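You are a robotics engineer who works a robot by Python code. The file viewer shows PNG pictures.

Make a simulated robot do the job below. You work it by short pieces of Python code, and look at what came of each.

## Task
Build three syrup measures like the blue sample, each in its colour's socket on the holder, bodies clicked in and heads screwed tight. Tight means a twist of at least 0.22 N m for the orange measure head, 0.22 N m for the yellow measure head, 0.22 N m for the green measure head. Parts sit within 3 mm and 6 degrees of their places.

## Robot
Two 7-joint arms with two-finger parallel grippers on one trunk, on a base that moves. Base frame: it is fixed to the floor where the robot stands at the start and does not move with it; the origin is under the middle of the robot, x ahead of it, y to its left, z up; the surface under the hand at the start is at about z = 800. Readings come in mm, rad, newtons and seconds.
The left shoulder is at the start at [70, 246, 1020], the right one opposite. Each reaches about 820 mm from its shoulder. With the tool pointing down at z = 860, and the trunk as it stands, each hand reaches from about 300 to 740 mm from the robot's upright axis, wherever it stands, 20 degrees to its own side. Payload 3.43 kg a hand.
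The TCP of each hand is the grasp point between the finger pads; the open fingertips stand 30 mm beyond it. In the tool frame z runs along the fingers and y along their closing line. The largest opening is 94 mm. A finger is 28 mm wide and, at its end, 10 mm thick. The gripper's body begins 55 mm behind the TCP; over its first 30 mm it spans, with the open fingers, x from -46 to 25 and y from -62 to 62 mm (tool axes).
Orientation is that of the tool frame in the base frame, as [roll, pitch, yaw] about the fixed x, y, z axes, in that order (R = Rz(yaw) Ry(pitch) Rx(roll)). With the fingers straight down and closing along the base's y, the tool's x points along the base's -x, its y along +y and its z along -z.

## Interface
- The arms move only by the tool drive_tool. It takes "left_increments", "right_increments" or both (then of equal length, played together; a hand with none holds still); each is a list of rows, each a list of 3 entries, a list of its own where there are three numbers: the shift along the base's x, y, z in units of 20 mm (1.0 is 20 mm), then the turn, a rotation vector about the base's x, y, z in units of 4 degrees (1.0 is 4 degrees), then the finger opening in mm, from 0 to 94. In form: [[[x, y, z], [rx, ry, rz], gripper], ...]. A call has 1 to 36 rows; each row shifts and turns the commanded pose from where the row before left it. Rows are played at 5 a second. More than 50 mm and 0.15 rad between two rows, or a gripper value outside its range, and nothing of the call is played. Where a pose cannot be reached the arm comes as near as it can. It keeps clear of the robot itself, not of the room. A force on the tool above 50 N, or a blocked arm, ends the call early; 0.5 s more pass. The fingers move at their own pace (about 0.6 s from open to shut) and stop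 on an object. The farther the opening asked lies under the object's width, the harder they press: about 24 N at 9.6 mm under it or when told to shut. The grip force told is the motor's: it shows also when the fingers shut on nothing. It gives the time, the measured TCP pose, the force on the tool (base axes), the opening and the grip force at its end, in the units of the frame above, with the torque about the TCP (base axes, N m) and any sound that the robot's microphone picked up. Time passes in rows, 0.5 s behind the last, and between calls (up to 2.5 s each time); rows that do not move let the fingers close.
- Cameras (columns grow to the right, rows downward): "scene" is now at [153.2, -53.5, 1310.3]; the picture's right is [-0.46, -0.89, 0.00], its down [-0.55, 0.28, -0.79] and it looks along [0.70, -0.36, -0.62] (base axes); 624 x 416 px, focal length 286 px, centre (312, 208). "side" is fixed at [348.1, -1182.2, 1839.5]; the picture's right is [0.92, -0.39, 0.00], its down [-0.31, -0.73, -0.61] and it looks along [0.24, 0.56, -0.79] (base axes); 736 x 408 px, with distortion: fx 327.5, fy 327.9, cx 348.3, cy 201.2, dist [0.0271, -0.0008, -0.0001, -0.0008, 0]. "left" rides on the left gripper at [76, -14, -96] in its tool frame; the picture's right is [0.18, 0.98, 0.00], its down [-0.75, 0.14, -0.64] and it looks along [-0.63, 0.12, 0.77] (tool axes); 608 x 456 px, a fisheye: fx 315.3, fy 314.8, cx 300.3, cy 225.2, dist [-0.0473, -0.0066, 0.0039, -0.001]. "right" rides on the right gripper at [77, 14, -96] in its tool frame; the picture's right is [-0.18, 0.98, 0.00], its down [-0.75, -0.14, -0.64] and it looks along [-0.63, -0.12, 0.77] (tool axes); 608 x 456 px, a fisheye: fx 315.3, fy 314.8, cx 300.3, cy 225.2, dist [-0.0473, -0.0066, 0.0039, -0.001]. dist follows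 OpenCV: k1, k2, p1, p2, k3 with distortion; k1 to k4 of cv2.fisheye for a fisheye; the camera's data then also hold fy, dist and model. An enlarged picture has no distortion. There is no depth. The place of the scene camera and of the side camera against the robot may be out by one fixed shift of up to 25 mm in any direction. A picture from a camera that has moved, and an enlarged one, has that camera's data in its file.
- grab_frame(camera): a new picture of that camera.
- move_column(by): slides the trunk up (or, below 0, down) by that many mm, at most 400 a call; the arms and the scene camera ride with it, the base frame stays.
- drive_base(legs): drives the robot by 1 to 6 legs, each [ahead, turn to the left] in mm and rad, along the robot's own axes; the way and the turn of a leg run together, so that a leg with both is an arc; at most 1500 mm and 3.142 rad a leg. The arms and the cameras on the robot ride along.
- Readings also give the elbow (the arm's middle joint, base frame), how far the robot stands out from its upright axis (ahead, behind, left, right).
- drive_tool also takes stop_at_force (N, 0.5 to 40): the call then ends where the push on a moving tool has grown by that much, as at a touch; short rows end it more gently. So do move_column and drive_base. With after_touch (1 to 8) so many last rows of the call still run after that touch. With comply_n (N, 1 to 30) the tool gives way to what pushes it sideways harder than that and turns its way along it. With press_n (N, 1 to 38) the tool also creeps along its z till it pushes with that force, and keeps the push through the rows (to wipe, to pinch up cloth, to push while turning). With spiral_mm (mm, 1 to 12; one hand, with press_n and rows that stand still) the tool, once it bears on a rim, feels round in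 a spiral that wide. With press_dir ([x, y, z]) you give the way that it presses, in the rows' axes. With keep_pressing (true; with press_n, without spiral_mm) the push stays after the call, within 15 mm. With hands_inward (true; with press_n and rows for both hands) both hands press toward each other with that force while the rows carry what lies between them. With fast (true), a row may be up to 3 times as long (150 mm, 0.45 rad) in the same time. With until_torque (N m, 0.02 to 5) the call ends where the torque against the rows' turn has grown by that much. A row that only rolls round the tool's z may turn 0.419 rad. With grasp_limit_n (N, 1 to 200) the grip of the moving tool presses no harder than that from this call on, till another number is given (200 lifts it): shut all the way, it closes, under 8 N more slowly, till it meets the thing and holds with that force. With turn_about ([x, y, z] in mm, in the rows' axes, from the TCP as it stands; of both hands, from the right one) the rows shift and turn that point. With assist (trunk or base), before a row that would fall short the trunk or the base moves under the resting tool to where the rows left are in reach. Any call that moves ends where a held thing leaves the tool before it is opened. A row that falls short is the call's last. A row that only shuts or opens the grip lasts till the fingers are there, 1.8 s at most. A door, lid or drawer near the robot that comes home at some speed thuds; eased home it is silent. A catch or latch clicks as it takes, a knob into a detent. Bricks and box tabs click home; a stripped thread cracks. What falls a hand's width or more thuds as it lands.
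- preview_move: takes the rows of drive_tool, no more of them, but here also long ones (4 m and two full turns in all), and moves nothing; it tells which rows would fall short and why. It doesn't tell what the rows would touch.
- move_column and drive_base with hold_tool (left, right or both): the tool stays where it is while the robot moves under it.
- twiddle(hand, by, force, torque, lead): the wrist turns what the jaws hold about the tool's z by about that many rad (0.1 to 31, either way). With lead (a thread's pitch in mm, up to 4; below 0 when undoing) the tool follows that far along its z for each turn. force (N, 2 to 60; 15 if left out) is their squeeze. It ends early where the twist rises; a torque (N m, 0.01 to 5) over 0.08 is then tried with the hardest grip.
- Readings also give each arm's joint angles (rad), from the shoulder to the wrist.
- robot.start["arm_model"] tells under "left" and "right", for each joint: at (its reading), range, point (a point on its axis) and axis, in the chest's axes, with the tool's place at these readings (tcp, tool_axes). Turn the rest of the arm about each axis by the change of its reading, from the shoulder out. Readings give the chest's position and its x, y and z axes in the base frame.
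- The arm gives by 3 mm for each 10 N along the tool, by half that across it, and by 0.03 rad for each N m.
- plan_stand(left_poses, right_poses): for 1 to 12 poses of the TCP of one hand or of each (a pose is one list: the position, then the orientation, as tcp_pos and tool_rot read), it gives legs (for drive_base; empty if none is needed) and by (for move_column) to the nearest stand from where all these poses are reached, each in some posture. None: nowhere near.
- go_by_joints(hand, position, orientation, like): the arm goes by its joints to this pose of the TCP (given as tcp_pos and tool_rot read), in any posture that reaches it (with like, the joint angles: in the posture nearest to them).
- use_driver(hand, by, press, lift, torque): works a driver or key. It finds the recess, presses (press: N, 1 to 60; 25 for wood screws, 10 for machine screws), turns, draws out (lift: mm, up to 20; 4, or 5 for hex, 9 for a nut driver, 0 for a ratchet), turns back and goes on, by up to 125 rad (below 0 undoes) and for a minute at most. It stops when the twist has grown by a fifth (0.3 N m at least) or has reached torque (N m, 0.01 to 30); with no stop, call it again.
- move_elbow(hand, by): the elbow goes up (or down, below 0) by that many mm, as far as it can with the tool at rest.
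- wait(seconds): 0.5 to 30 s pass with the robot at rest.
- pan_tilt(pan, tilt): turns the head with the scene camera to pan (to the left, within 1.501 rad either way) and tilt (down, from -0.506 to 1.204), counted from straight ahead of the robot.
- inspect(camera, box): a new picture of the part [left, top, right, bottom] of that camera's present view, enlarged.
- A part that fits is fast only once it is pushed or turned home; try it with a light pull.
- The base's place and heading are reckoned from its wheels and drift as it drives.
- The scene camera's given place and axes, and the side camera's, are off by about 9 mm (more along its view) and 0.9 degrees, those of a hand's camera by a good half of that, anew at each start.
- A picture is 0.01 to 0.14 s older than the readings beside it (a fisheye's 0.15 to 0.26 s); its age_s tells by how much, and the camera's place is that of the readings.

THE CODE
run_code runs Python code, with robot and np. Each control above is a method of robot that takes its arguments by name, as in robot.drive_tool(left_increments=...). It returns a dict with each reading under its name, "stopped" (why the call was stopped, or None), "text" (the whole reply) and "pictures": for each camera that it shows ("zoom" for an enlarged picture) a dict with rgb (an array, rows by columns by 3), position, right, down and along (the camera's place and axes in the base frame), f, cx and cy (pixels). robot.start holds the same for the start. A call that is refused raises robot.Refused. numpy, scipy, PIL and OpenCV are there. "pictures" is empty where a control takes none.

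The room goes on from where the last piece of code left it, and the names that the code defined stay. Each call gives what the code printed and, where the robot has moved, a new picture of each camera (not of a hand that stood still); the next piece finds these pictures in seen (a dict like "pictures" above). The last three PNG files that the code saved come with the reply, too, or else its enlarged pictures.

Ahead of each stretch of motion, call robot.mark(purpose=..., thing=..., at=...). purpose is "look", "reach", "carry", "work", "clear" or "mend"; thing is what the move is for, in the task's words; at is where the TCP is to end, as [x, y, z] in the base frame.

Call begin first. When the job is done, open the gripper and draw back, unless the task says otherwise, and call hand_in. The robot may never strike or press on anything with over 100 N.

Request:
begin()

```text
The code runs in /workdir/runs/start0.
clock: 0.0
left_tcp_pos: [561.6, 153.5, 1086.9]
left_tool_rot: [3.141, 0.0, 3.141]
left_ft_force: [-0.6, 0.0, 0.6]
left_torque: [0.01, -0.01, 0.0]
left_finger_gap: 93.9
left_finger_force: 0.1
left_joint angles: [2.632, -0.024, 0.262, 1.101, 0.489, -1.866, 0.84]
left_elbow: [234.3, 233.2, 1260.0]
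right_tcp_pos: [467.8, -356.0, 1047.7]
right_tool_rot: [-3.142, 0.0, 3.141]
right_ft_force: [-0.9, -0.5, -0.5]
right_torque: [-0.04, -0.01, 0.03]
right_finger_gap: 94.1
right_finger_force: 0.1
right_joint angles: [2.958, 0.705, 0.286, 1.66, 1.841, 1.826, 2.843]
right_elbow: [139.7, -427.9, 1237.5]
trunk travel left (down, up): [-600.0, 240.0]
robot x, y, heading: [-2.8, 0.0, 0.002]
stands out: [623.0, 272.0, 309.0, 503.0]
chest position: [-0.5, 0.8, 1020.3]
chest axes: [[1.0, 0.0, -0.0001], [0.0, 1.0, 0.0001], [0.0001, -0.0001, 1.0]]
head pan, tilt: [-0.478, 0.665]
at 0 s; pictures: scene, right, left, side
```

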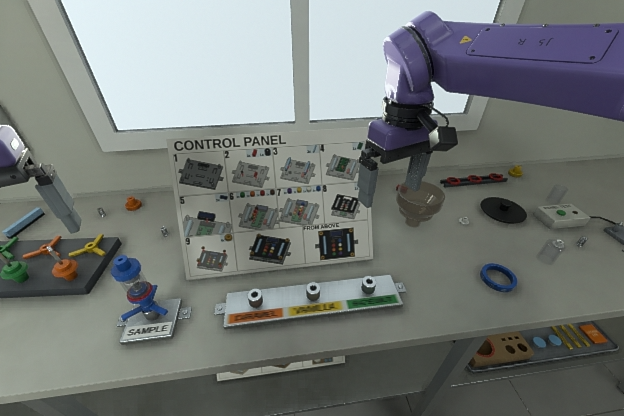

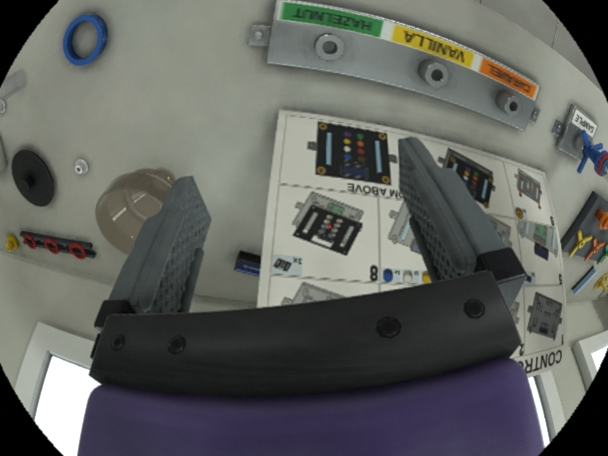

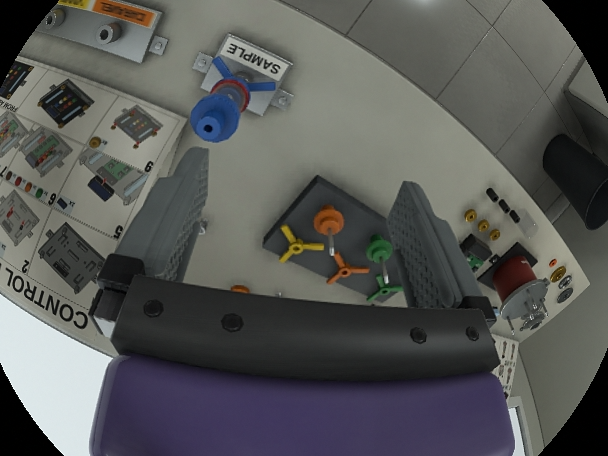

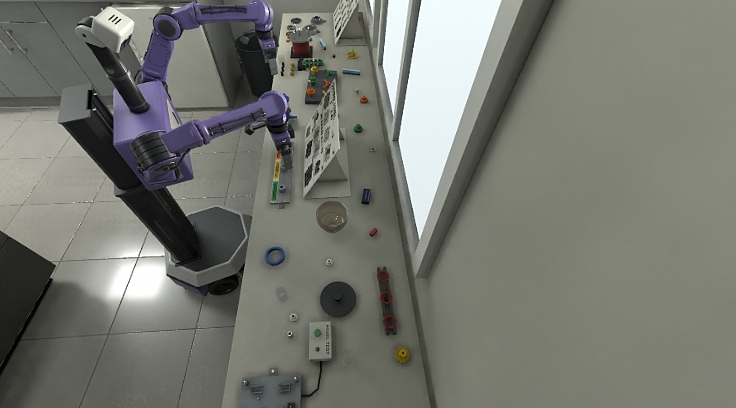

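```python
from PIL import Image
import cv2, json
print(robot.start.keys())
for k,v in robot.start['pictures'].items():
    print(k, {a:(b if a!='rgb' else b.shape) for a,b in v.items()})
r=robot.inspect(camera='scene', box=[90,240,210,350]); print(r['text'])
r=robot.inspect(camera='scene', box=[0,190,150,310])
r=robot.inspect(camera='scene', box=[205,260,415,340])
```

```text
dict_keys(['stopped', 'text', 'clock', 'left_tcp_pos', 'left_tool_rot', 'left_ft_force', 'left_torque', 'left_finger_gap', 'left_finger_force', 'left_joint angles', 'left_elbow', 'right_tcp_pos', 'right_tool_rot', 'right_ft_force', 'right_torque', 'right_finger_gap', 'right_finger_force', 'right_joint angles', 'right_elbow', 'trunk travel left (down, up)', 'robot x, y, heading', 'stands out', 'chest position', 'chest axes', 'head pan, tilt', 'pictures', 'arm_model'])
scene {'position': array([ 153.2,  -53.5, 1310.3]), 'right': array([-0.4599, -0.888 ,  0.    ]), 'down': array([-0.5482,  0.284 , -0.7867]), 'along': array([ 0.6985, -0.3618, -0.6174]), 'f': 285.6, 'cx': 312.0, 'cy': 208.0, 'age_s': 0.048, 'rgb': (416, 624, 3)}
right {'position': array([ 390. , -340.4, 1141.7]), 'right': array([ 0.1845,  0.9828, -0.001 ]), 'down': array([ 0.7537, -0.1409,  0.6418]), 'along': array([ 0.6307, -0.1192, -0.7668]), 'f': 315.3, 'cx': 300.3, 'cy': 225.2, 'fy': 314.8, 'dist': array([-0.0473, -0.0066,  0.0039, -0.001 ]), 'model': 'fisheye', 'age_s': 0.194, 'rgb': (456, 608, 3)}
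left {'position': array([ 486.6,  140.1, 1184.5]), 'right': array([-0.1839,  0.983 , -0.0025]), 'down': array([0.7537, 0.1426, 0.6416]), 'along': array([ 0.631 ,  0.1161, -0.767 ]), 'f': 315.3, 'cx': 300.3, 'cy': 225.2, 'fy': 314.8, 'dist': array([-0.0473, -0.0066,  0.0039, -0.001 ]), 'model': 'fisheye', 'age_s': 0.204, 'rgb': (456, 608, 3)}
side {'position': array([  348.1, -1182.2,  1839.5]), 'right': array([ 0.9216, -0.3882,  0.    ]), 'down': array([-0.3072, -0.7292, -0.6115]), 'along': array([ 0.2374,  0.5635, -0.7913]), 'f': 327.5, 'cx': 348.3, 'cy': 201.2, 'fy': 327.9, 'dist': array([ 0.0271, -0.0008, -0.0001, -0.0008,  0.    ]), 'model': 'radial', 'age_s': 0.077, 'rgb': (408, 736, 3)}
3.78 times; it has an f, cx and cy of its own
at 0 s; pictures: 002_zoom.png, 003_zoom.png, 004_zoom.png
```

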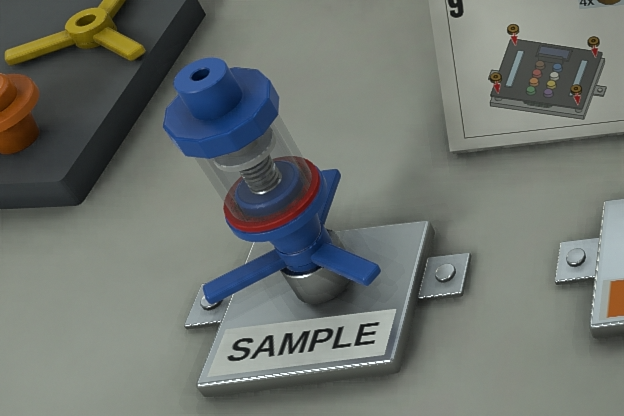

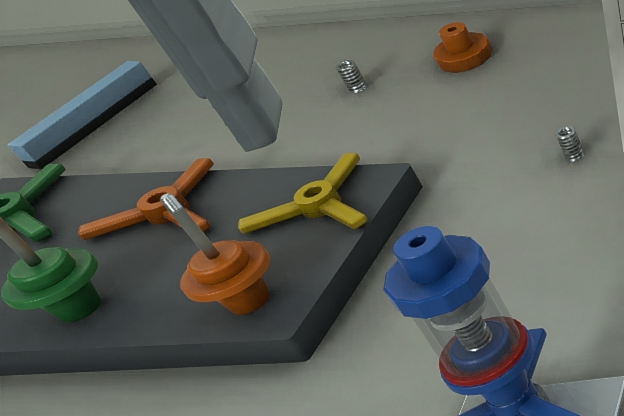

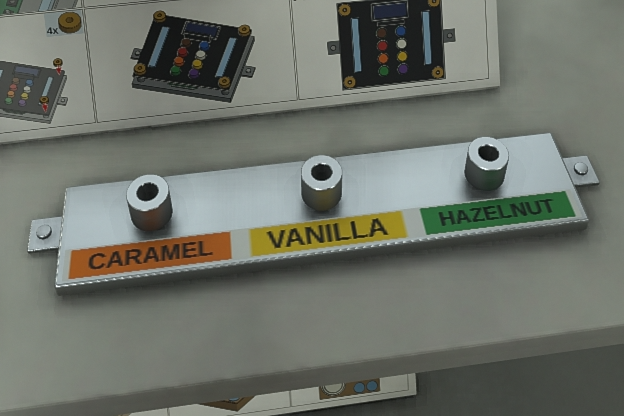

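```python
r=robot.inspect(camera='side', box=[270,20,400,140])
r=robot.inspect(camera='side', box=[250,230,430,380])
r=robot.inspect(camera='side', box=[260,110,410,240])
```

```text
at 0 s; pictures: 005_zoom.png, 006_zoom.png, 007_zoom.png
```

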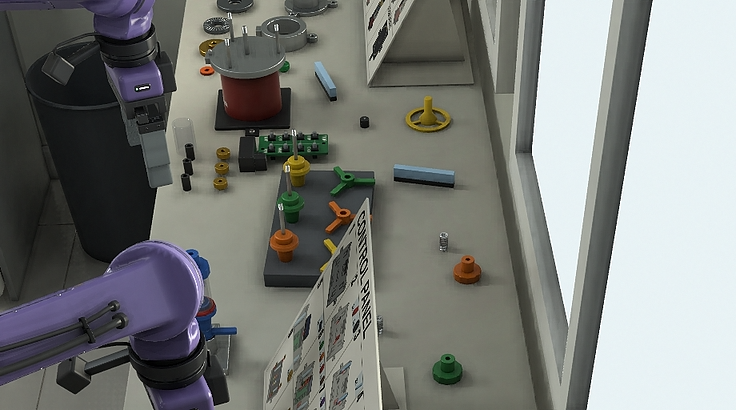

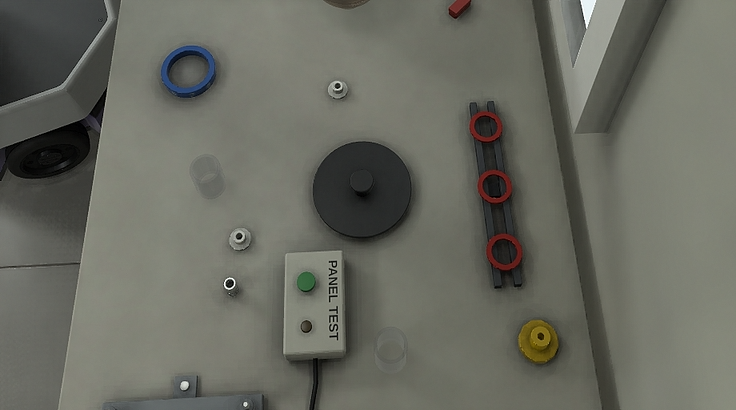

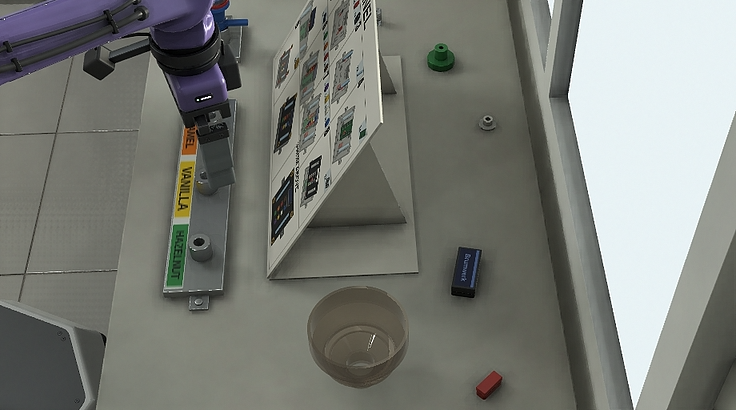

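```python
r=robot.inspect(camera='scene', box=[430,155,624,300])
r=robot.inspect(camera='left', box=[170,25,310,155])
r=robot.inspect(camera='left', box=[220,165,430,315])
```

```text
at 0 s; pictures: 008_zoom.png, 009_zoom.png, 010_zoom.png
```

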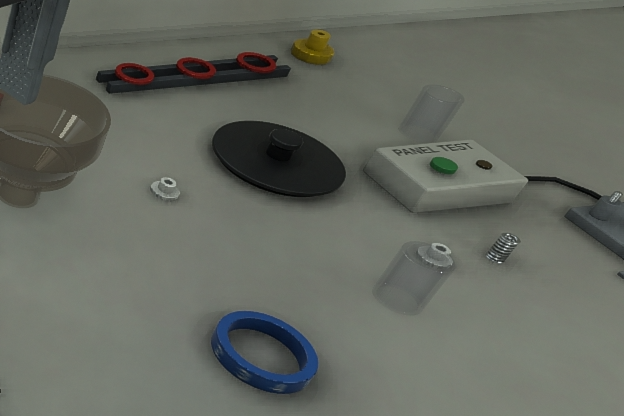

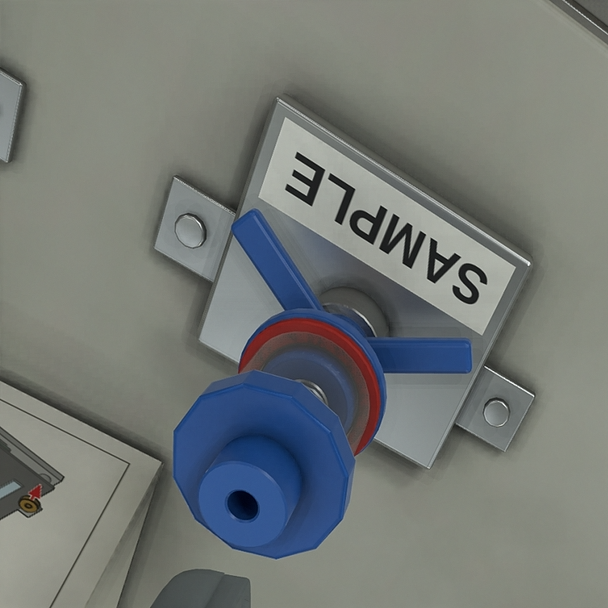

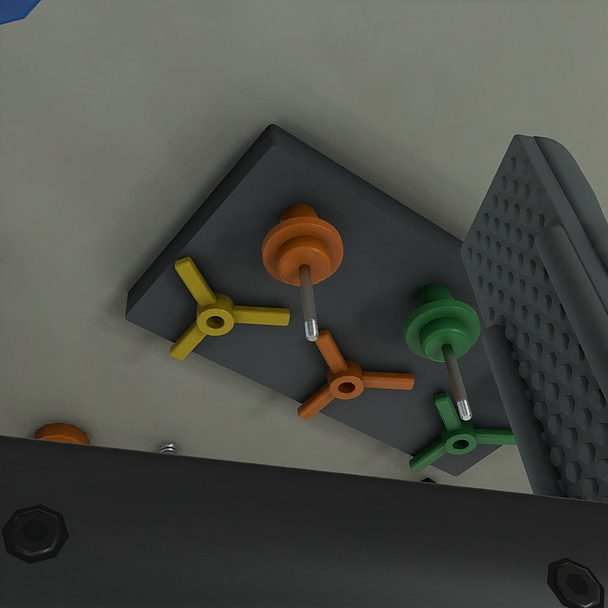

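```python
def show(p,name,scale=2):
    im=Image.fromarray(p['rgb'])
    im=im.resize((int(im.width*scale),int(im.height*scale)),Image.LANCZOS); im.save(name)
r=robot.inspect(camera='scene', box=[85,250,189,319]); print(r['text']); show(r['pictures']['zoom'],'a.png')
r=robot.inspect(camera='scene', box=[95,280,199,349]); print(r['text']); show(r['pictures']['zoom'],'b.png')
r=robot.inspect(camera='right', box=[540,95,608,185]); print(r['text']); show(r['pictures']['zoom'],'c.png',1.5)
print(robot.start['arm_model'])
```

```text
6.00 times; it has an f, cx and cy of its own
6.00 times; it has an f, cx and cy of its own
0.98 times; it has an f, cx and cy of its own
{'left': {'at': [2.63143, -0.02496, 0.26197, 1.10218, 0.48799, -1.86593, 0.83863], 'range': [[-1.15192, 2.96706], [-0.40143, 2.56563], [-2.56563, 2.56563], [0.03491, 2.51327], [-2.86234, 2.86234], [-2.86234, 2.86234], [-3.00197, 3.00197]], 'point': [[69.9, 177.2, 0.1], [69.9, 246.4, 0.1], [112.2, 244.2, 75.8], [236.1, 231.5, 238.5], [341.5, 208.4, 264.6], [562.1, 153.3, 257.4], [562.1, 153.3, 202.4]], 'axis': [[0.0, -1.0, 0.0001], [-0.8727, 0.0001, 0.4882], [-0.488, 0.0248, -0.8725], [0.2378, 0.9656, -0.1055], [-0.9697, 0.2422, 0.0316], [-0.6441, -0.5788, 0.5001], [-0.0004, 0.0003, 1.0]], 'slides': [False, False, False, False, False, False, False], 'tcp': [562.1, 153.3, 67.4], 'tool_axes': [[-1.0, -0.0002, -0.0004], [-0.0002, 1.0, -0.0003], [0.0004, -0.0003, -1.0]]}, 'right': {'at': [2.95816, 0.70476, 0.28641, 1.65946, 1.8415, 1.82509, 2.84332], 'range': [[-1.15192, 2.96706], [-0.40143, 2.56563], [-2.56563, 2.56563], [0.03491, 2.51327], [-2.86234, 2.86234], [-2.86234, 2.86234], [-3.00197, 3.00197]], 'point': [[69.9, -177.0, 0.1], [69.9, -246.2, 0.1], [81.9, -302.4, 65.2], [139.0, -427.3, 217.1], [248.5, -416.8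, 232.7], [466.9, -355.0, 218.8], [466.9, -355.0, 163.8]], 'axis': [[0.0, -1.0, 0.0001], [0.9832, 0.0, -0.1823], [0.1389, -0.6477, 0.7491], [-0.1645, 0.7308, 0.6624], [0.9604, 0.2718, -0.0614], [0.2546, 0.8276, -0.5003], [0.0002, -0.0002, -1.0]], 'slides': [False, False, False, False, False, False, False], 'tcp': [467.0, -355.0, 28.8], 'tool_axes': [[-1.0, 0.0, -0.0002], [0.0, 1.0, -0.0002], [0.0002, -0.0002, -1.0]]}}
at 0 s; pictures: a.png, b.png, c.png
```

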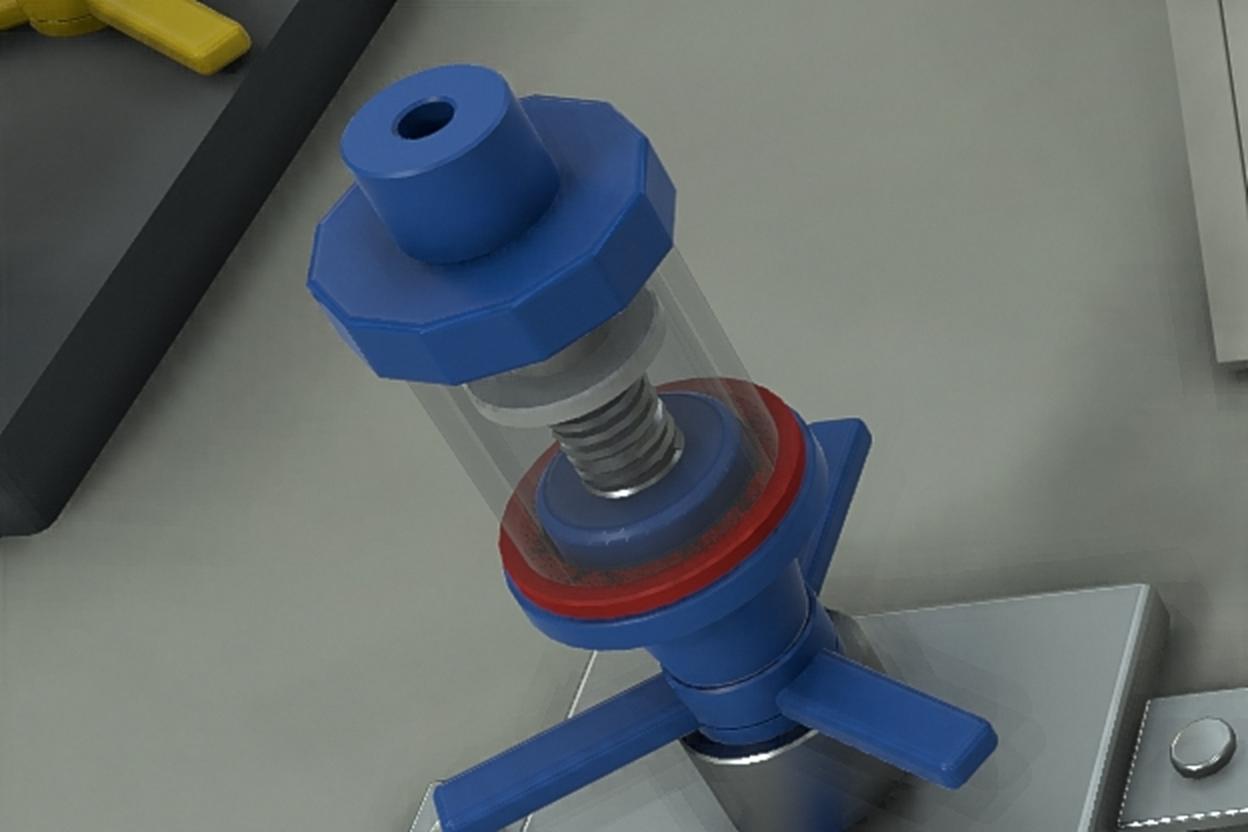

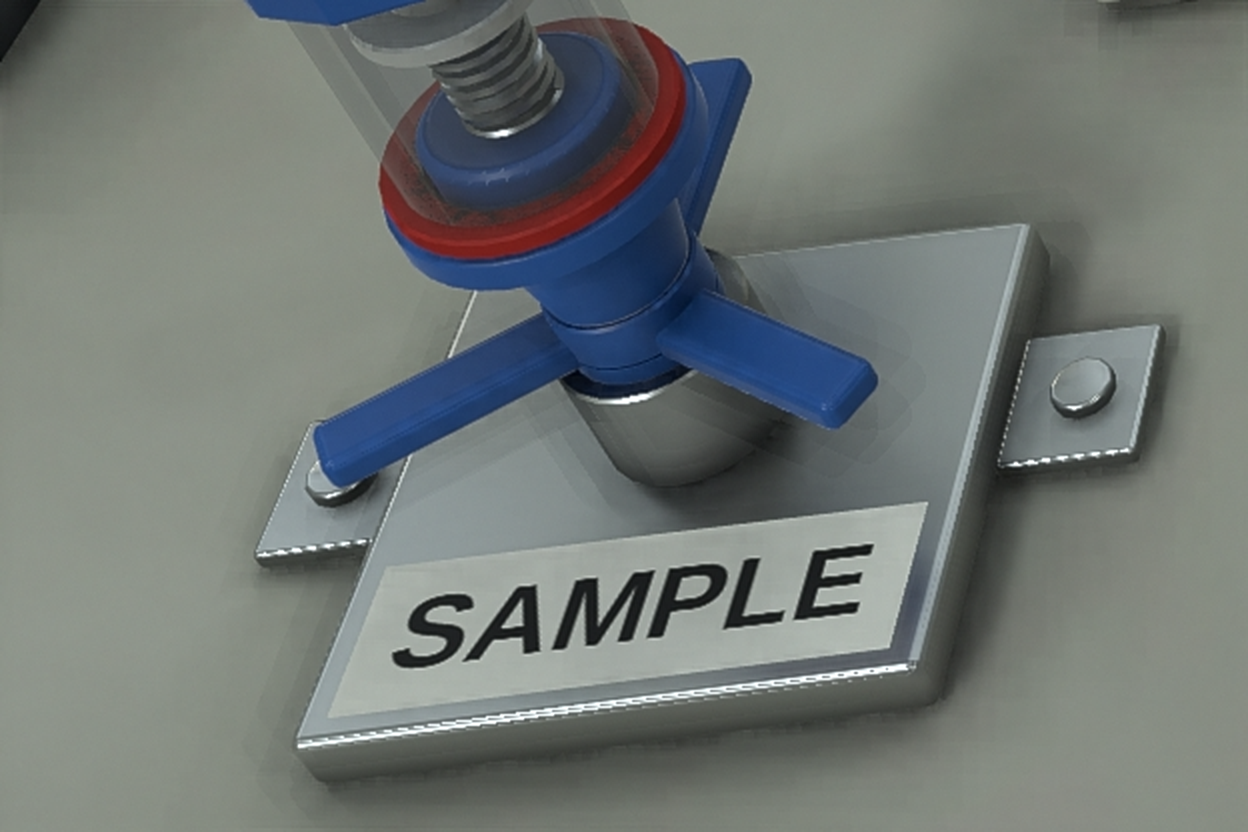

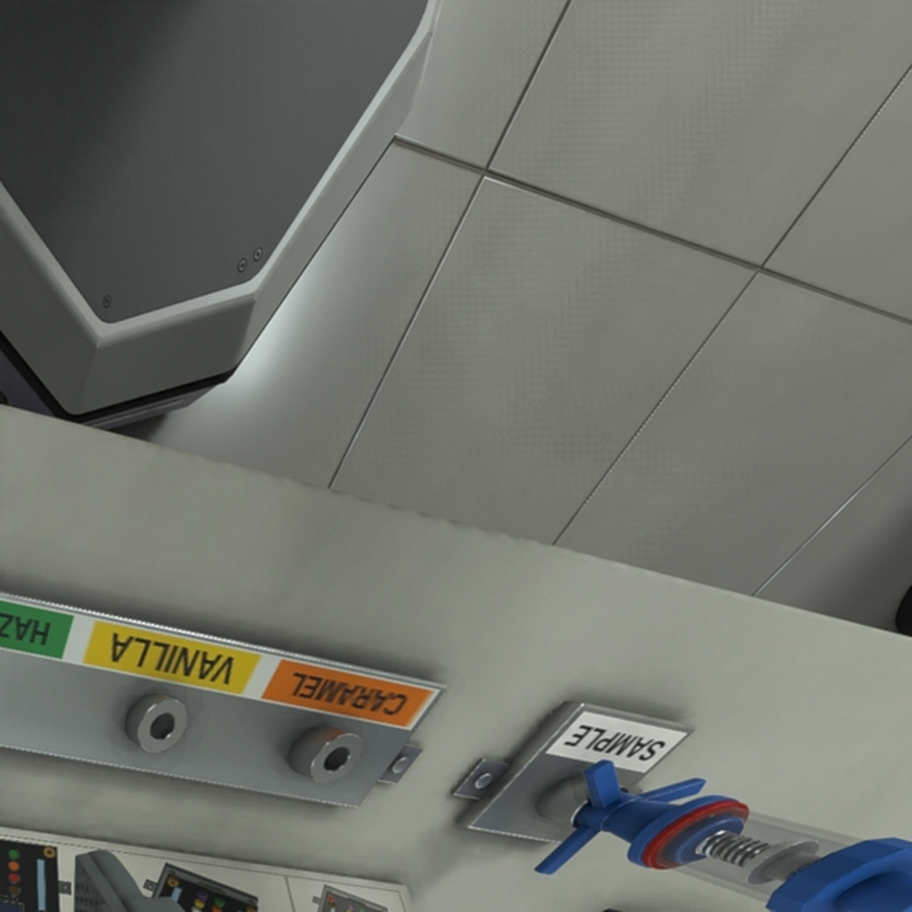

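```python
r=robot.inspect(camera='right', box=[575,135,607,180]); print(r['text']); show(r['pictures']['zoom'],'a.png',1.5)
r=robot.inspect(camera='right', box=[592,150,607,172]); print(r['text']); show(r['pictures']['zoom'],'b.png',1.5)
r=robot.inspect(camera='side', box=[270,100,330,140]); print(r['text']); show(r['pictures']['zoom'],'c.png',1.5)
```

```text
3.98 times; it has an f, cx and cy of its own
7.19 times; it has an f, cx and cy of its own
10.27 times; it has an f, cx and cy of its own
at 0 s; pictures: a.png, b.png, c.png
```

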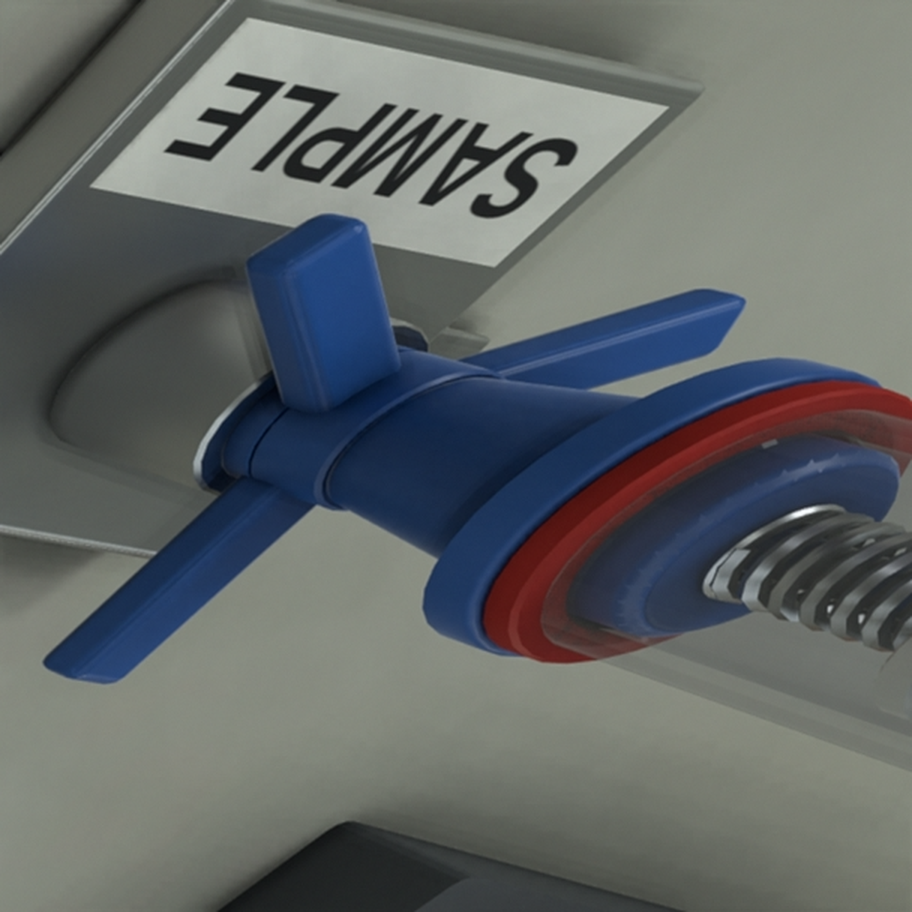

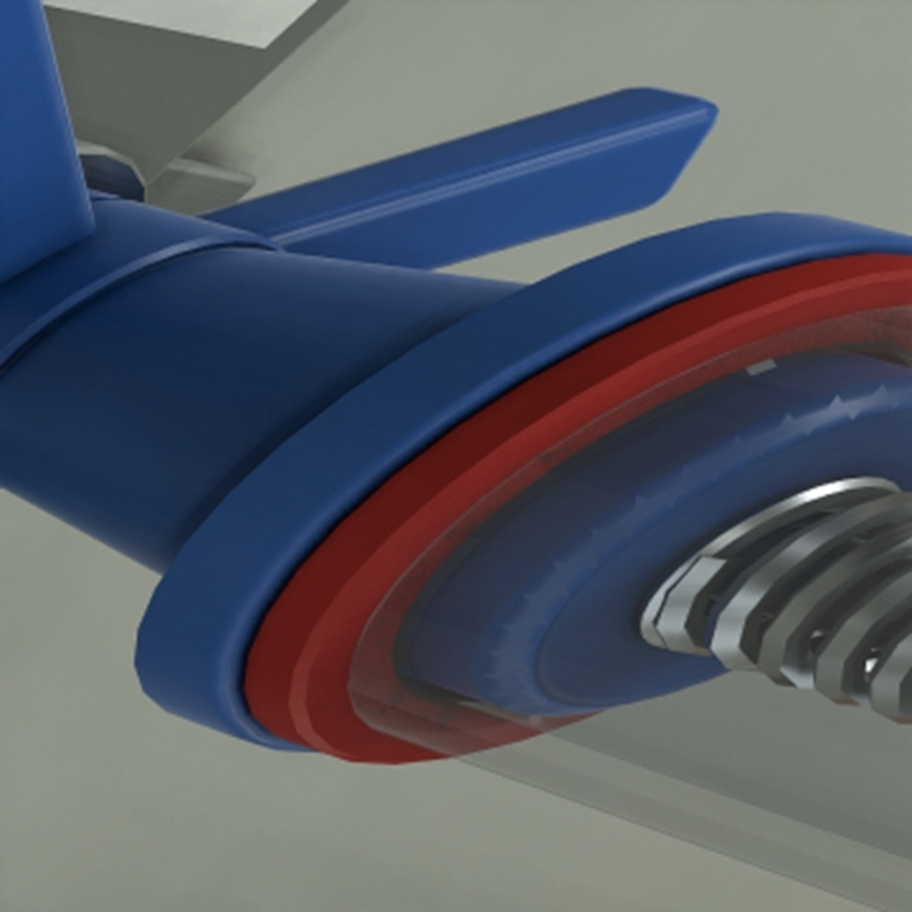

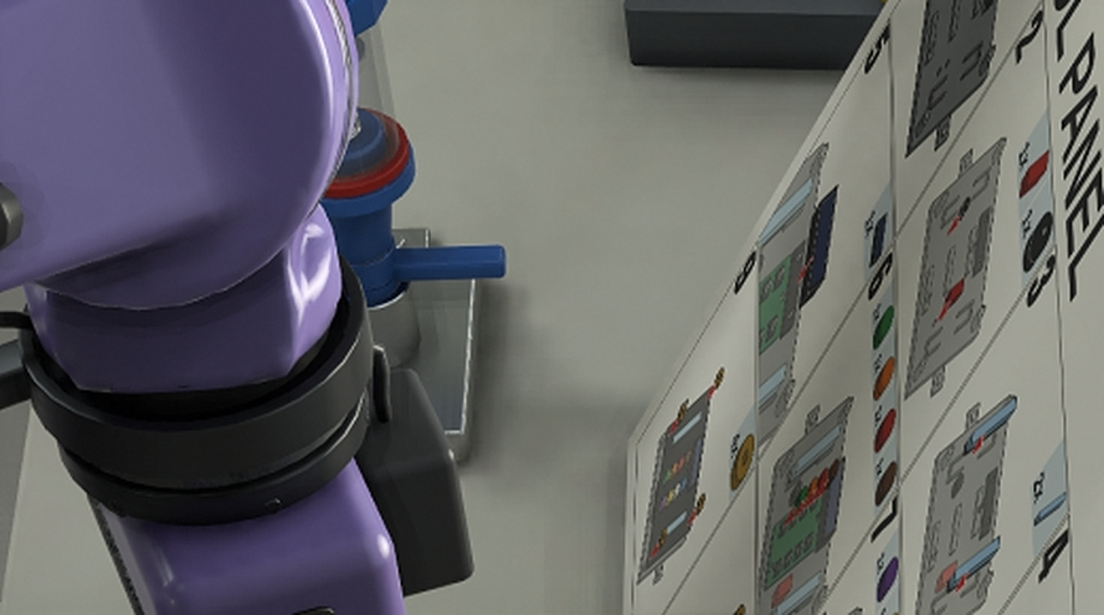

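```python
np.set_printoptions(precision=1,suppress=True,linewidth=150)
from scipy.spatial.transform import Rotation as Rot
def ray(p,u,v):
    f=p['f']; fy=p.get('fy',f)
    x=(u-p['cx'])/f; y=(v-p['cy'])/fy
    m=p.get('model')
    if m=='fisheye':
        k=p['dist']; td=np.hypot(x,y); t=td
        for i in range(30):
            g=t*(1+k[0]*t**2+k[1]*t**4+k[2]*t**6+k[3]*t**8)-td
            dg=1+3*k[0]*t**2+5*k[1]*t**4+7*k[2]*t**6+9*k[3]*t**8
            t-=g/dg
        d=np.array([np.sin(t)*x/max(td,1e-9),np.sin(t)*y/max(td,1e-9),np.cos(t)])
    elif m=='radial':
        q=cv2.undistortPoints(np.array([[[u,v]]],float),np.array([[f,0,p['cx']],[0,fy,p['cy']],[0,0,1]]),np.array(p['dist']))[0,0]
        d=np.array([q[0],q[1],1.])
    else: d=np.array([x,y,1.])
    w=d[0]*np.array(p['right'])+d[1]*np.array(p['down'])+d[2]*np.array(p['along'])
    return np.array(p['position'],float), w/np.linalg.norm(w)
def onz(p,u,v,z):
    o,d=ray(p,u,v); return o+d*(z-o[2])/d[2]
def proj(p,X):
    X=np.array(X,float); d=X-np.array(p['position'])
    c=np.stack([d@np.array(p['right']),d@np.array(p['down']),d@np.array(p['along'])],-1)
    f=p['f']; fy=p.get('fy',f); m=p.get('model')
    if m=='fisheye':
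        k=p['dist']; r=np.hypot(c[...,0],c[...,1]); t=np.arctan2(r,c[...,2])
        td=t*(1+k[0]*t**2+k[1]*t**4+k[2]*t**6+k[3]*t**8)
        x=c[...,0]/np.maximum(r,1e-9)*td; y=c[...,1]/np.maximum(r,1e-9)*td
    else:
        x=c[...,0]/c[...,2]; y=c[...,1]/c[...,2]
        if m=='radial':
            k=p['dist']; r2=x*x+y*y; s=1+k[0]*r2+k[1]*r2*r2
            x,y=x*s+2*k[2]*x*y+k[3]*(r2+2*x*x), y*s+k[2]*(r2+2*y*y)+2*k[3]*x*y
    return np.stack([x*f+p['cx'],y*fy+p['cy']],-1)
def tri(*obs):
    A=np.zeros((3,3)); b=np.zeros(3); rs=[]
    for p,u,v in obs:
        o,d=ray(p,u,v); M=np.eye(3)-np.outer(d,d); A+=M; b+=M@o; rs.append((o,M))
    X=np.linalg.solve(A,b)
    return X,np.array([np.linalg.norm(M@(X-o)) for o,M in rs])
S0=robot.start['pictures']
sc,sd,L0,R0=S0['scene'],S0['side'],S0['left'],S0['right']
print('sockets')
print(tri((sc,255,293),(R0,514,106),(L0,104,38)))
print(tri((sc,313,288),(R0,438,70)))
print(tri((sc,368.5,281),(R0,328,48),(sd,282,187)))
print('sample top',tri((sc,120.5,260),(L0,208,128)))
print('yellow lever',tri((sc,89,248),(L0,299,246)))
print('orange rod',tri((sc,49,248),(L0,332,254)))
print('piston',tri((sc,465,219),(R0,80,168),(sd,329,261)))
print('ring',tri((sc,475,179),(R0,52,247),(sd,386,298)))
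print('yellow head',tri((sc,516,168),(sd,404,353)))
for n,(u,v) in dict(tube1=(283,297),tube2=(348,359),p1=(329,262),p2=(293,317),spring=(290,334),yh=(402,354),ring1=(384,276),ring3=(390,322),p3=(373,150),gh=(358,129),oh=(364,100),sp2=(357,93),tube3=(281,66),yb=(312,73),gb=(311,83),ob=(309,95),card1=(304,197),card2=(350,195),bowl=(332,217)).items():
    print(n,onz(sd,u,v,805))
```

```text
sockets
(array([ 515.8, -104.4,  826. ]), array([ 7.9,  8.2, 10.2]))
(array([ 461.4, -213.7,  838.3]), array([2., 2.]))
(array([ 426.8, -318.2,  849. ]), array([8.9, 5.7, 7.5]))
sample top (array([592.6,  82.7, 943.9]), array([2.3, 2.3]))
yellow lever (array([847.7, 206.8, 797.7]), array([2.9, 2.9]))
orange rod (array([783.4, 242.4, 873.6]), array([2.9, 2.9]))
piston (array([ 487.1, -674.5,  823.6]), array([9.3, 4.8, 4.7]))
ring (array([ 609. , -866.5,  825. ]), array([9.9, 6.5, 3.4]))
yellow head (array([  580. , -1031.3,   832.1]), array([4.8, 4.8]))
tube1 [ 310.7 -725.1  805. ]
tube2 [ 433.8 -977.   805. ]
p1 [ 492.5 -666.1  805. ]
p2 [ 321.9 -799.5  805. ]
spring [ 298.9 -844.8  805. ]
yh [  584.4 -1025.8   805. ]
ring1 [ 645.8 -787.4  805. ]
ring3 [ 594.2 -931.1  805. ]
p3 [ 875.6 -218.9  805. ]
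gh [871.4 -60.3 805. ]
oh [993.3 137.6 805. ]
sp2 [984.4 208.1 805. ]
tube3 [683.3 619.3 805. ]
yb [825.6 481.8 805. ]
gb [788.2 390.6 805. ]
ob [742.5 290.  805. ]
card1 [ 502.3 -356.6  805. ]
card2 [ 677.1 -419.   805. ]
bowl [ 570.9 -491.9  805. ]
at 0 s; pictures: none, as the robot has not moved
```

```python
robot.mark(purpose='look',thing='parts on the left of the table',at=[561.6,153.5,1086.9])
r=robot.pan_tilt(pan=0.45,tilt=0.70); print(r['text'])
S1=robot.grab_frame(camera='scene')['pictures']['scene']
print({a:b for a,b in S1.items() if a!='rgb'})
show(S1,'a.png',2)
```

```text
clock: 1.6
left_tcp_pos: [561.7, 153.5, 1086.9]
left_tool_rot: [3.141, 0.0, 3.141]
left_ft_force: [-0.3, -0.2, 0.5]
left_torque: [0.03, -0.01, -0.03]
left_finger_gap: 93.9
left_finger_force: 0.0
left_joint angles: [2.632, -0.024, 0.262, 1.101, 0.489, -1.866, 0.84]
left_elbow: [234.3, 233.2, 1260.0]
right_tcp_pos: [467.8, -356.0, 1047.7]
right_tool_rot: [-3.142, 0.0, 3.141]
right_ft_force: [0.2, -1.2, 0.5]
right_torque: [-0.02, 0.01, -0.01]
right_finger_gap: 94.1
right_finger_force: 0.0
right_joint angles: [2.958, 0.705, 0.286, 1.66, 1.841, 1.826, 2.843]
right_elbow: [139.7, -427.9, 1237.5]
trunk travel left (down, up): [-600.0, 240.0]
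robot x, y, heading: [-2.8, 0.0, 0.002]
stands out: [623.0, 272.0, 309.0, 503.0]
chest position: [-0.5, 0.8, 1020.3]
chest axes: [[1.0, 0.0, -0.0001], [0.0, 1.0, 0.0001], [0.0001, -0.0001, 1.0]]
head pan, tilt: [0.449, 0.7]
{'position': array([ 152.8,   49.3, 1306.4]), 'right': array([ 0.4, -0.9, -0. ]), 'down': array([-0.6, -0.3, -0.8]), 'along': array([ 0.7,  0.3, -0.6]), 'f': 285.6, 'cx': 312.0, 'cy': 208.0, 'age_s': 0.039}
at 2 s; pictures: scene, side, a.png
```

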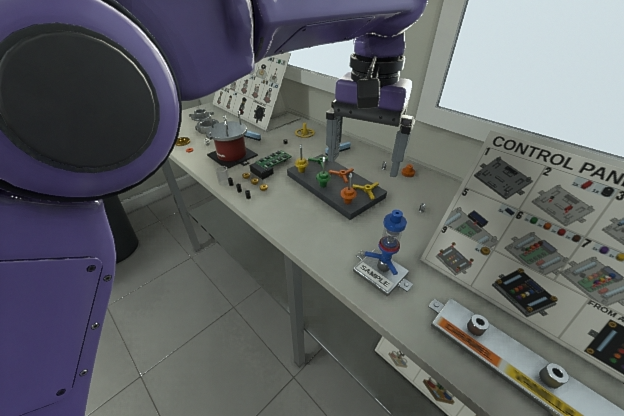

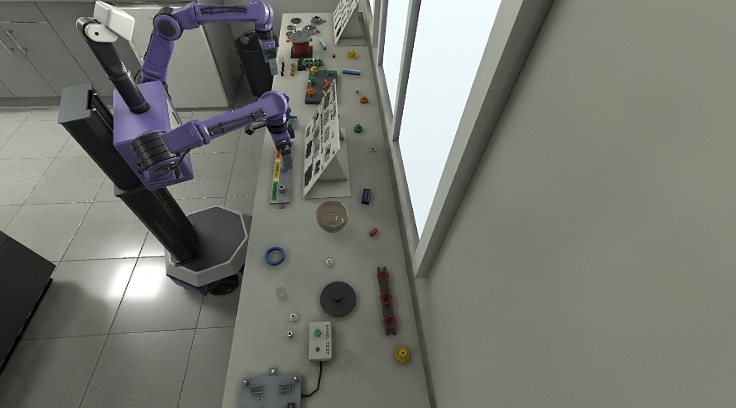

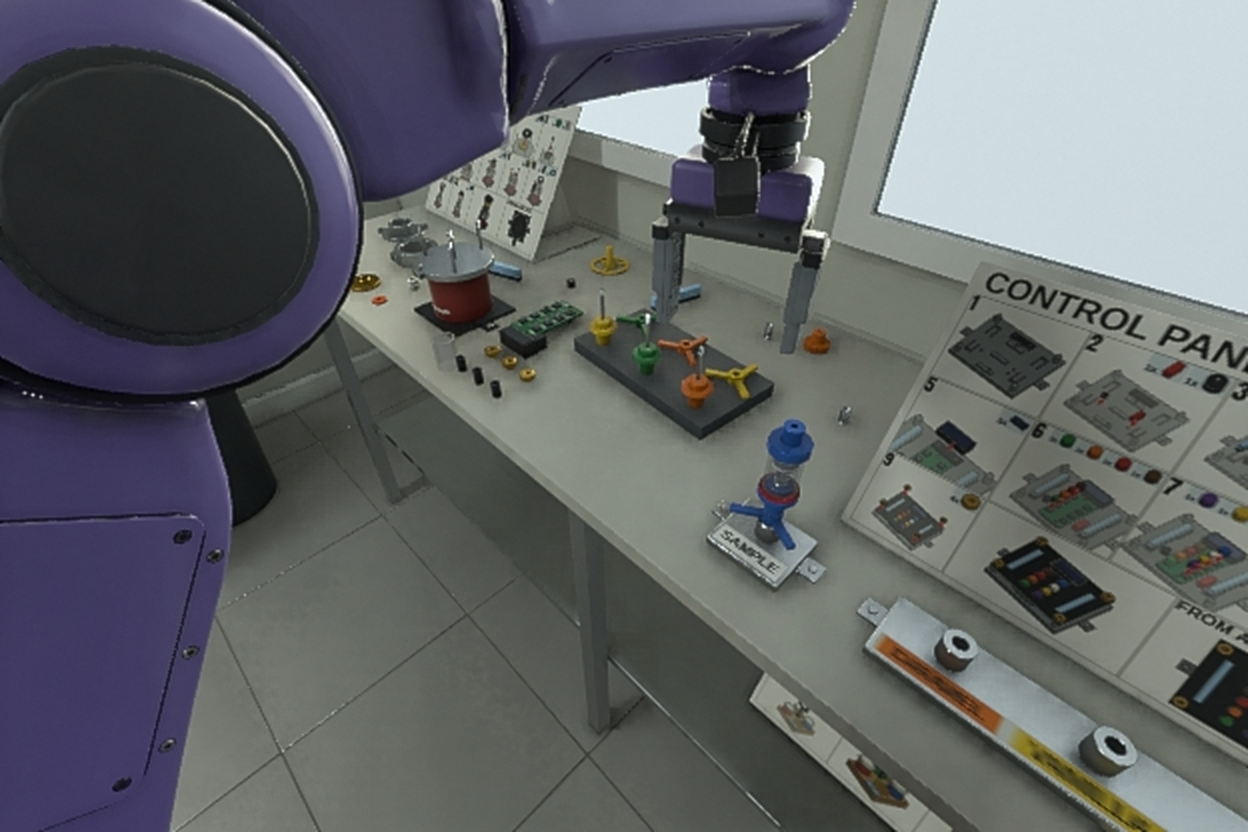

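```python
Z={}
def zoom(cam,box,name=None,scale=2,save=None):
    r=robot.inspect(camera=cam,box=[float(b) for b in box]); p=r['pictures']['zoom']
    if name: Z[name]=p
    if save: show(p,save,scale)
    return p
zoom('scene',[282,138,392,222],'s1_tray',2,'a.png')
zoom('scene',[195,130,299,205],'s1_tube',2,'b.png')
zoom('scene',[345,205,449,295],'s1_sample',2,'c.png')
print({a:b for a,b in Z['s1_tray'].items() if a!='rgb'},Z['s1_tray']['rgb'].shape)
```

```text
{'position': array([ 152.8,   49.3, 1306.4]), 'right': array([ 0.4, -0.9, -0. ]), 'down': array([-0.6, -0.3, -0.8]), 'along': array([ 0.7,  0.3, -0.6]), 'f': 1414.4, 'cx': 188.2, 'cy': 346.7, 'age_s': 0.039} (416, 624, 3)
at 2 s; pictures: a.png, b.png, c.png
```

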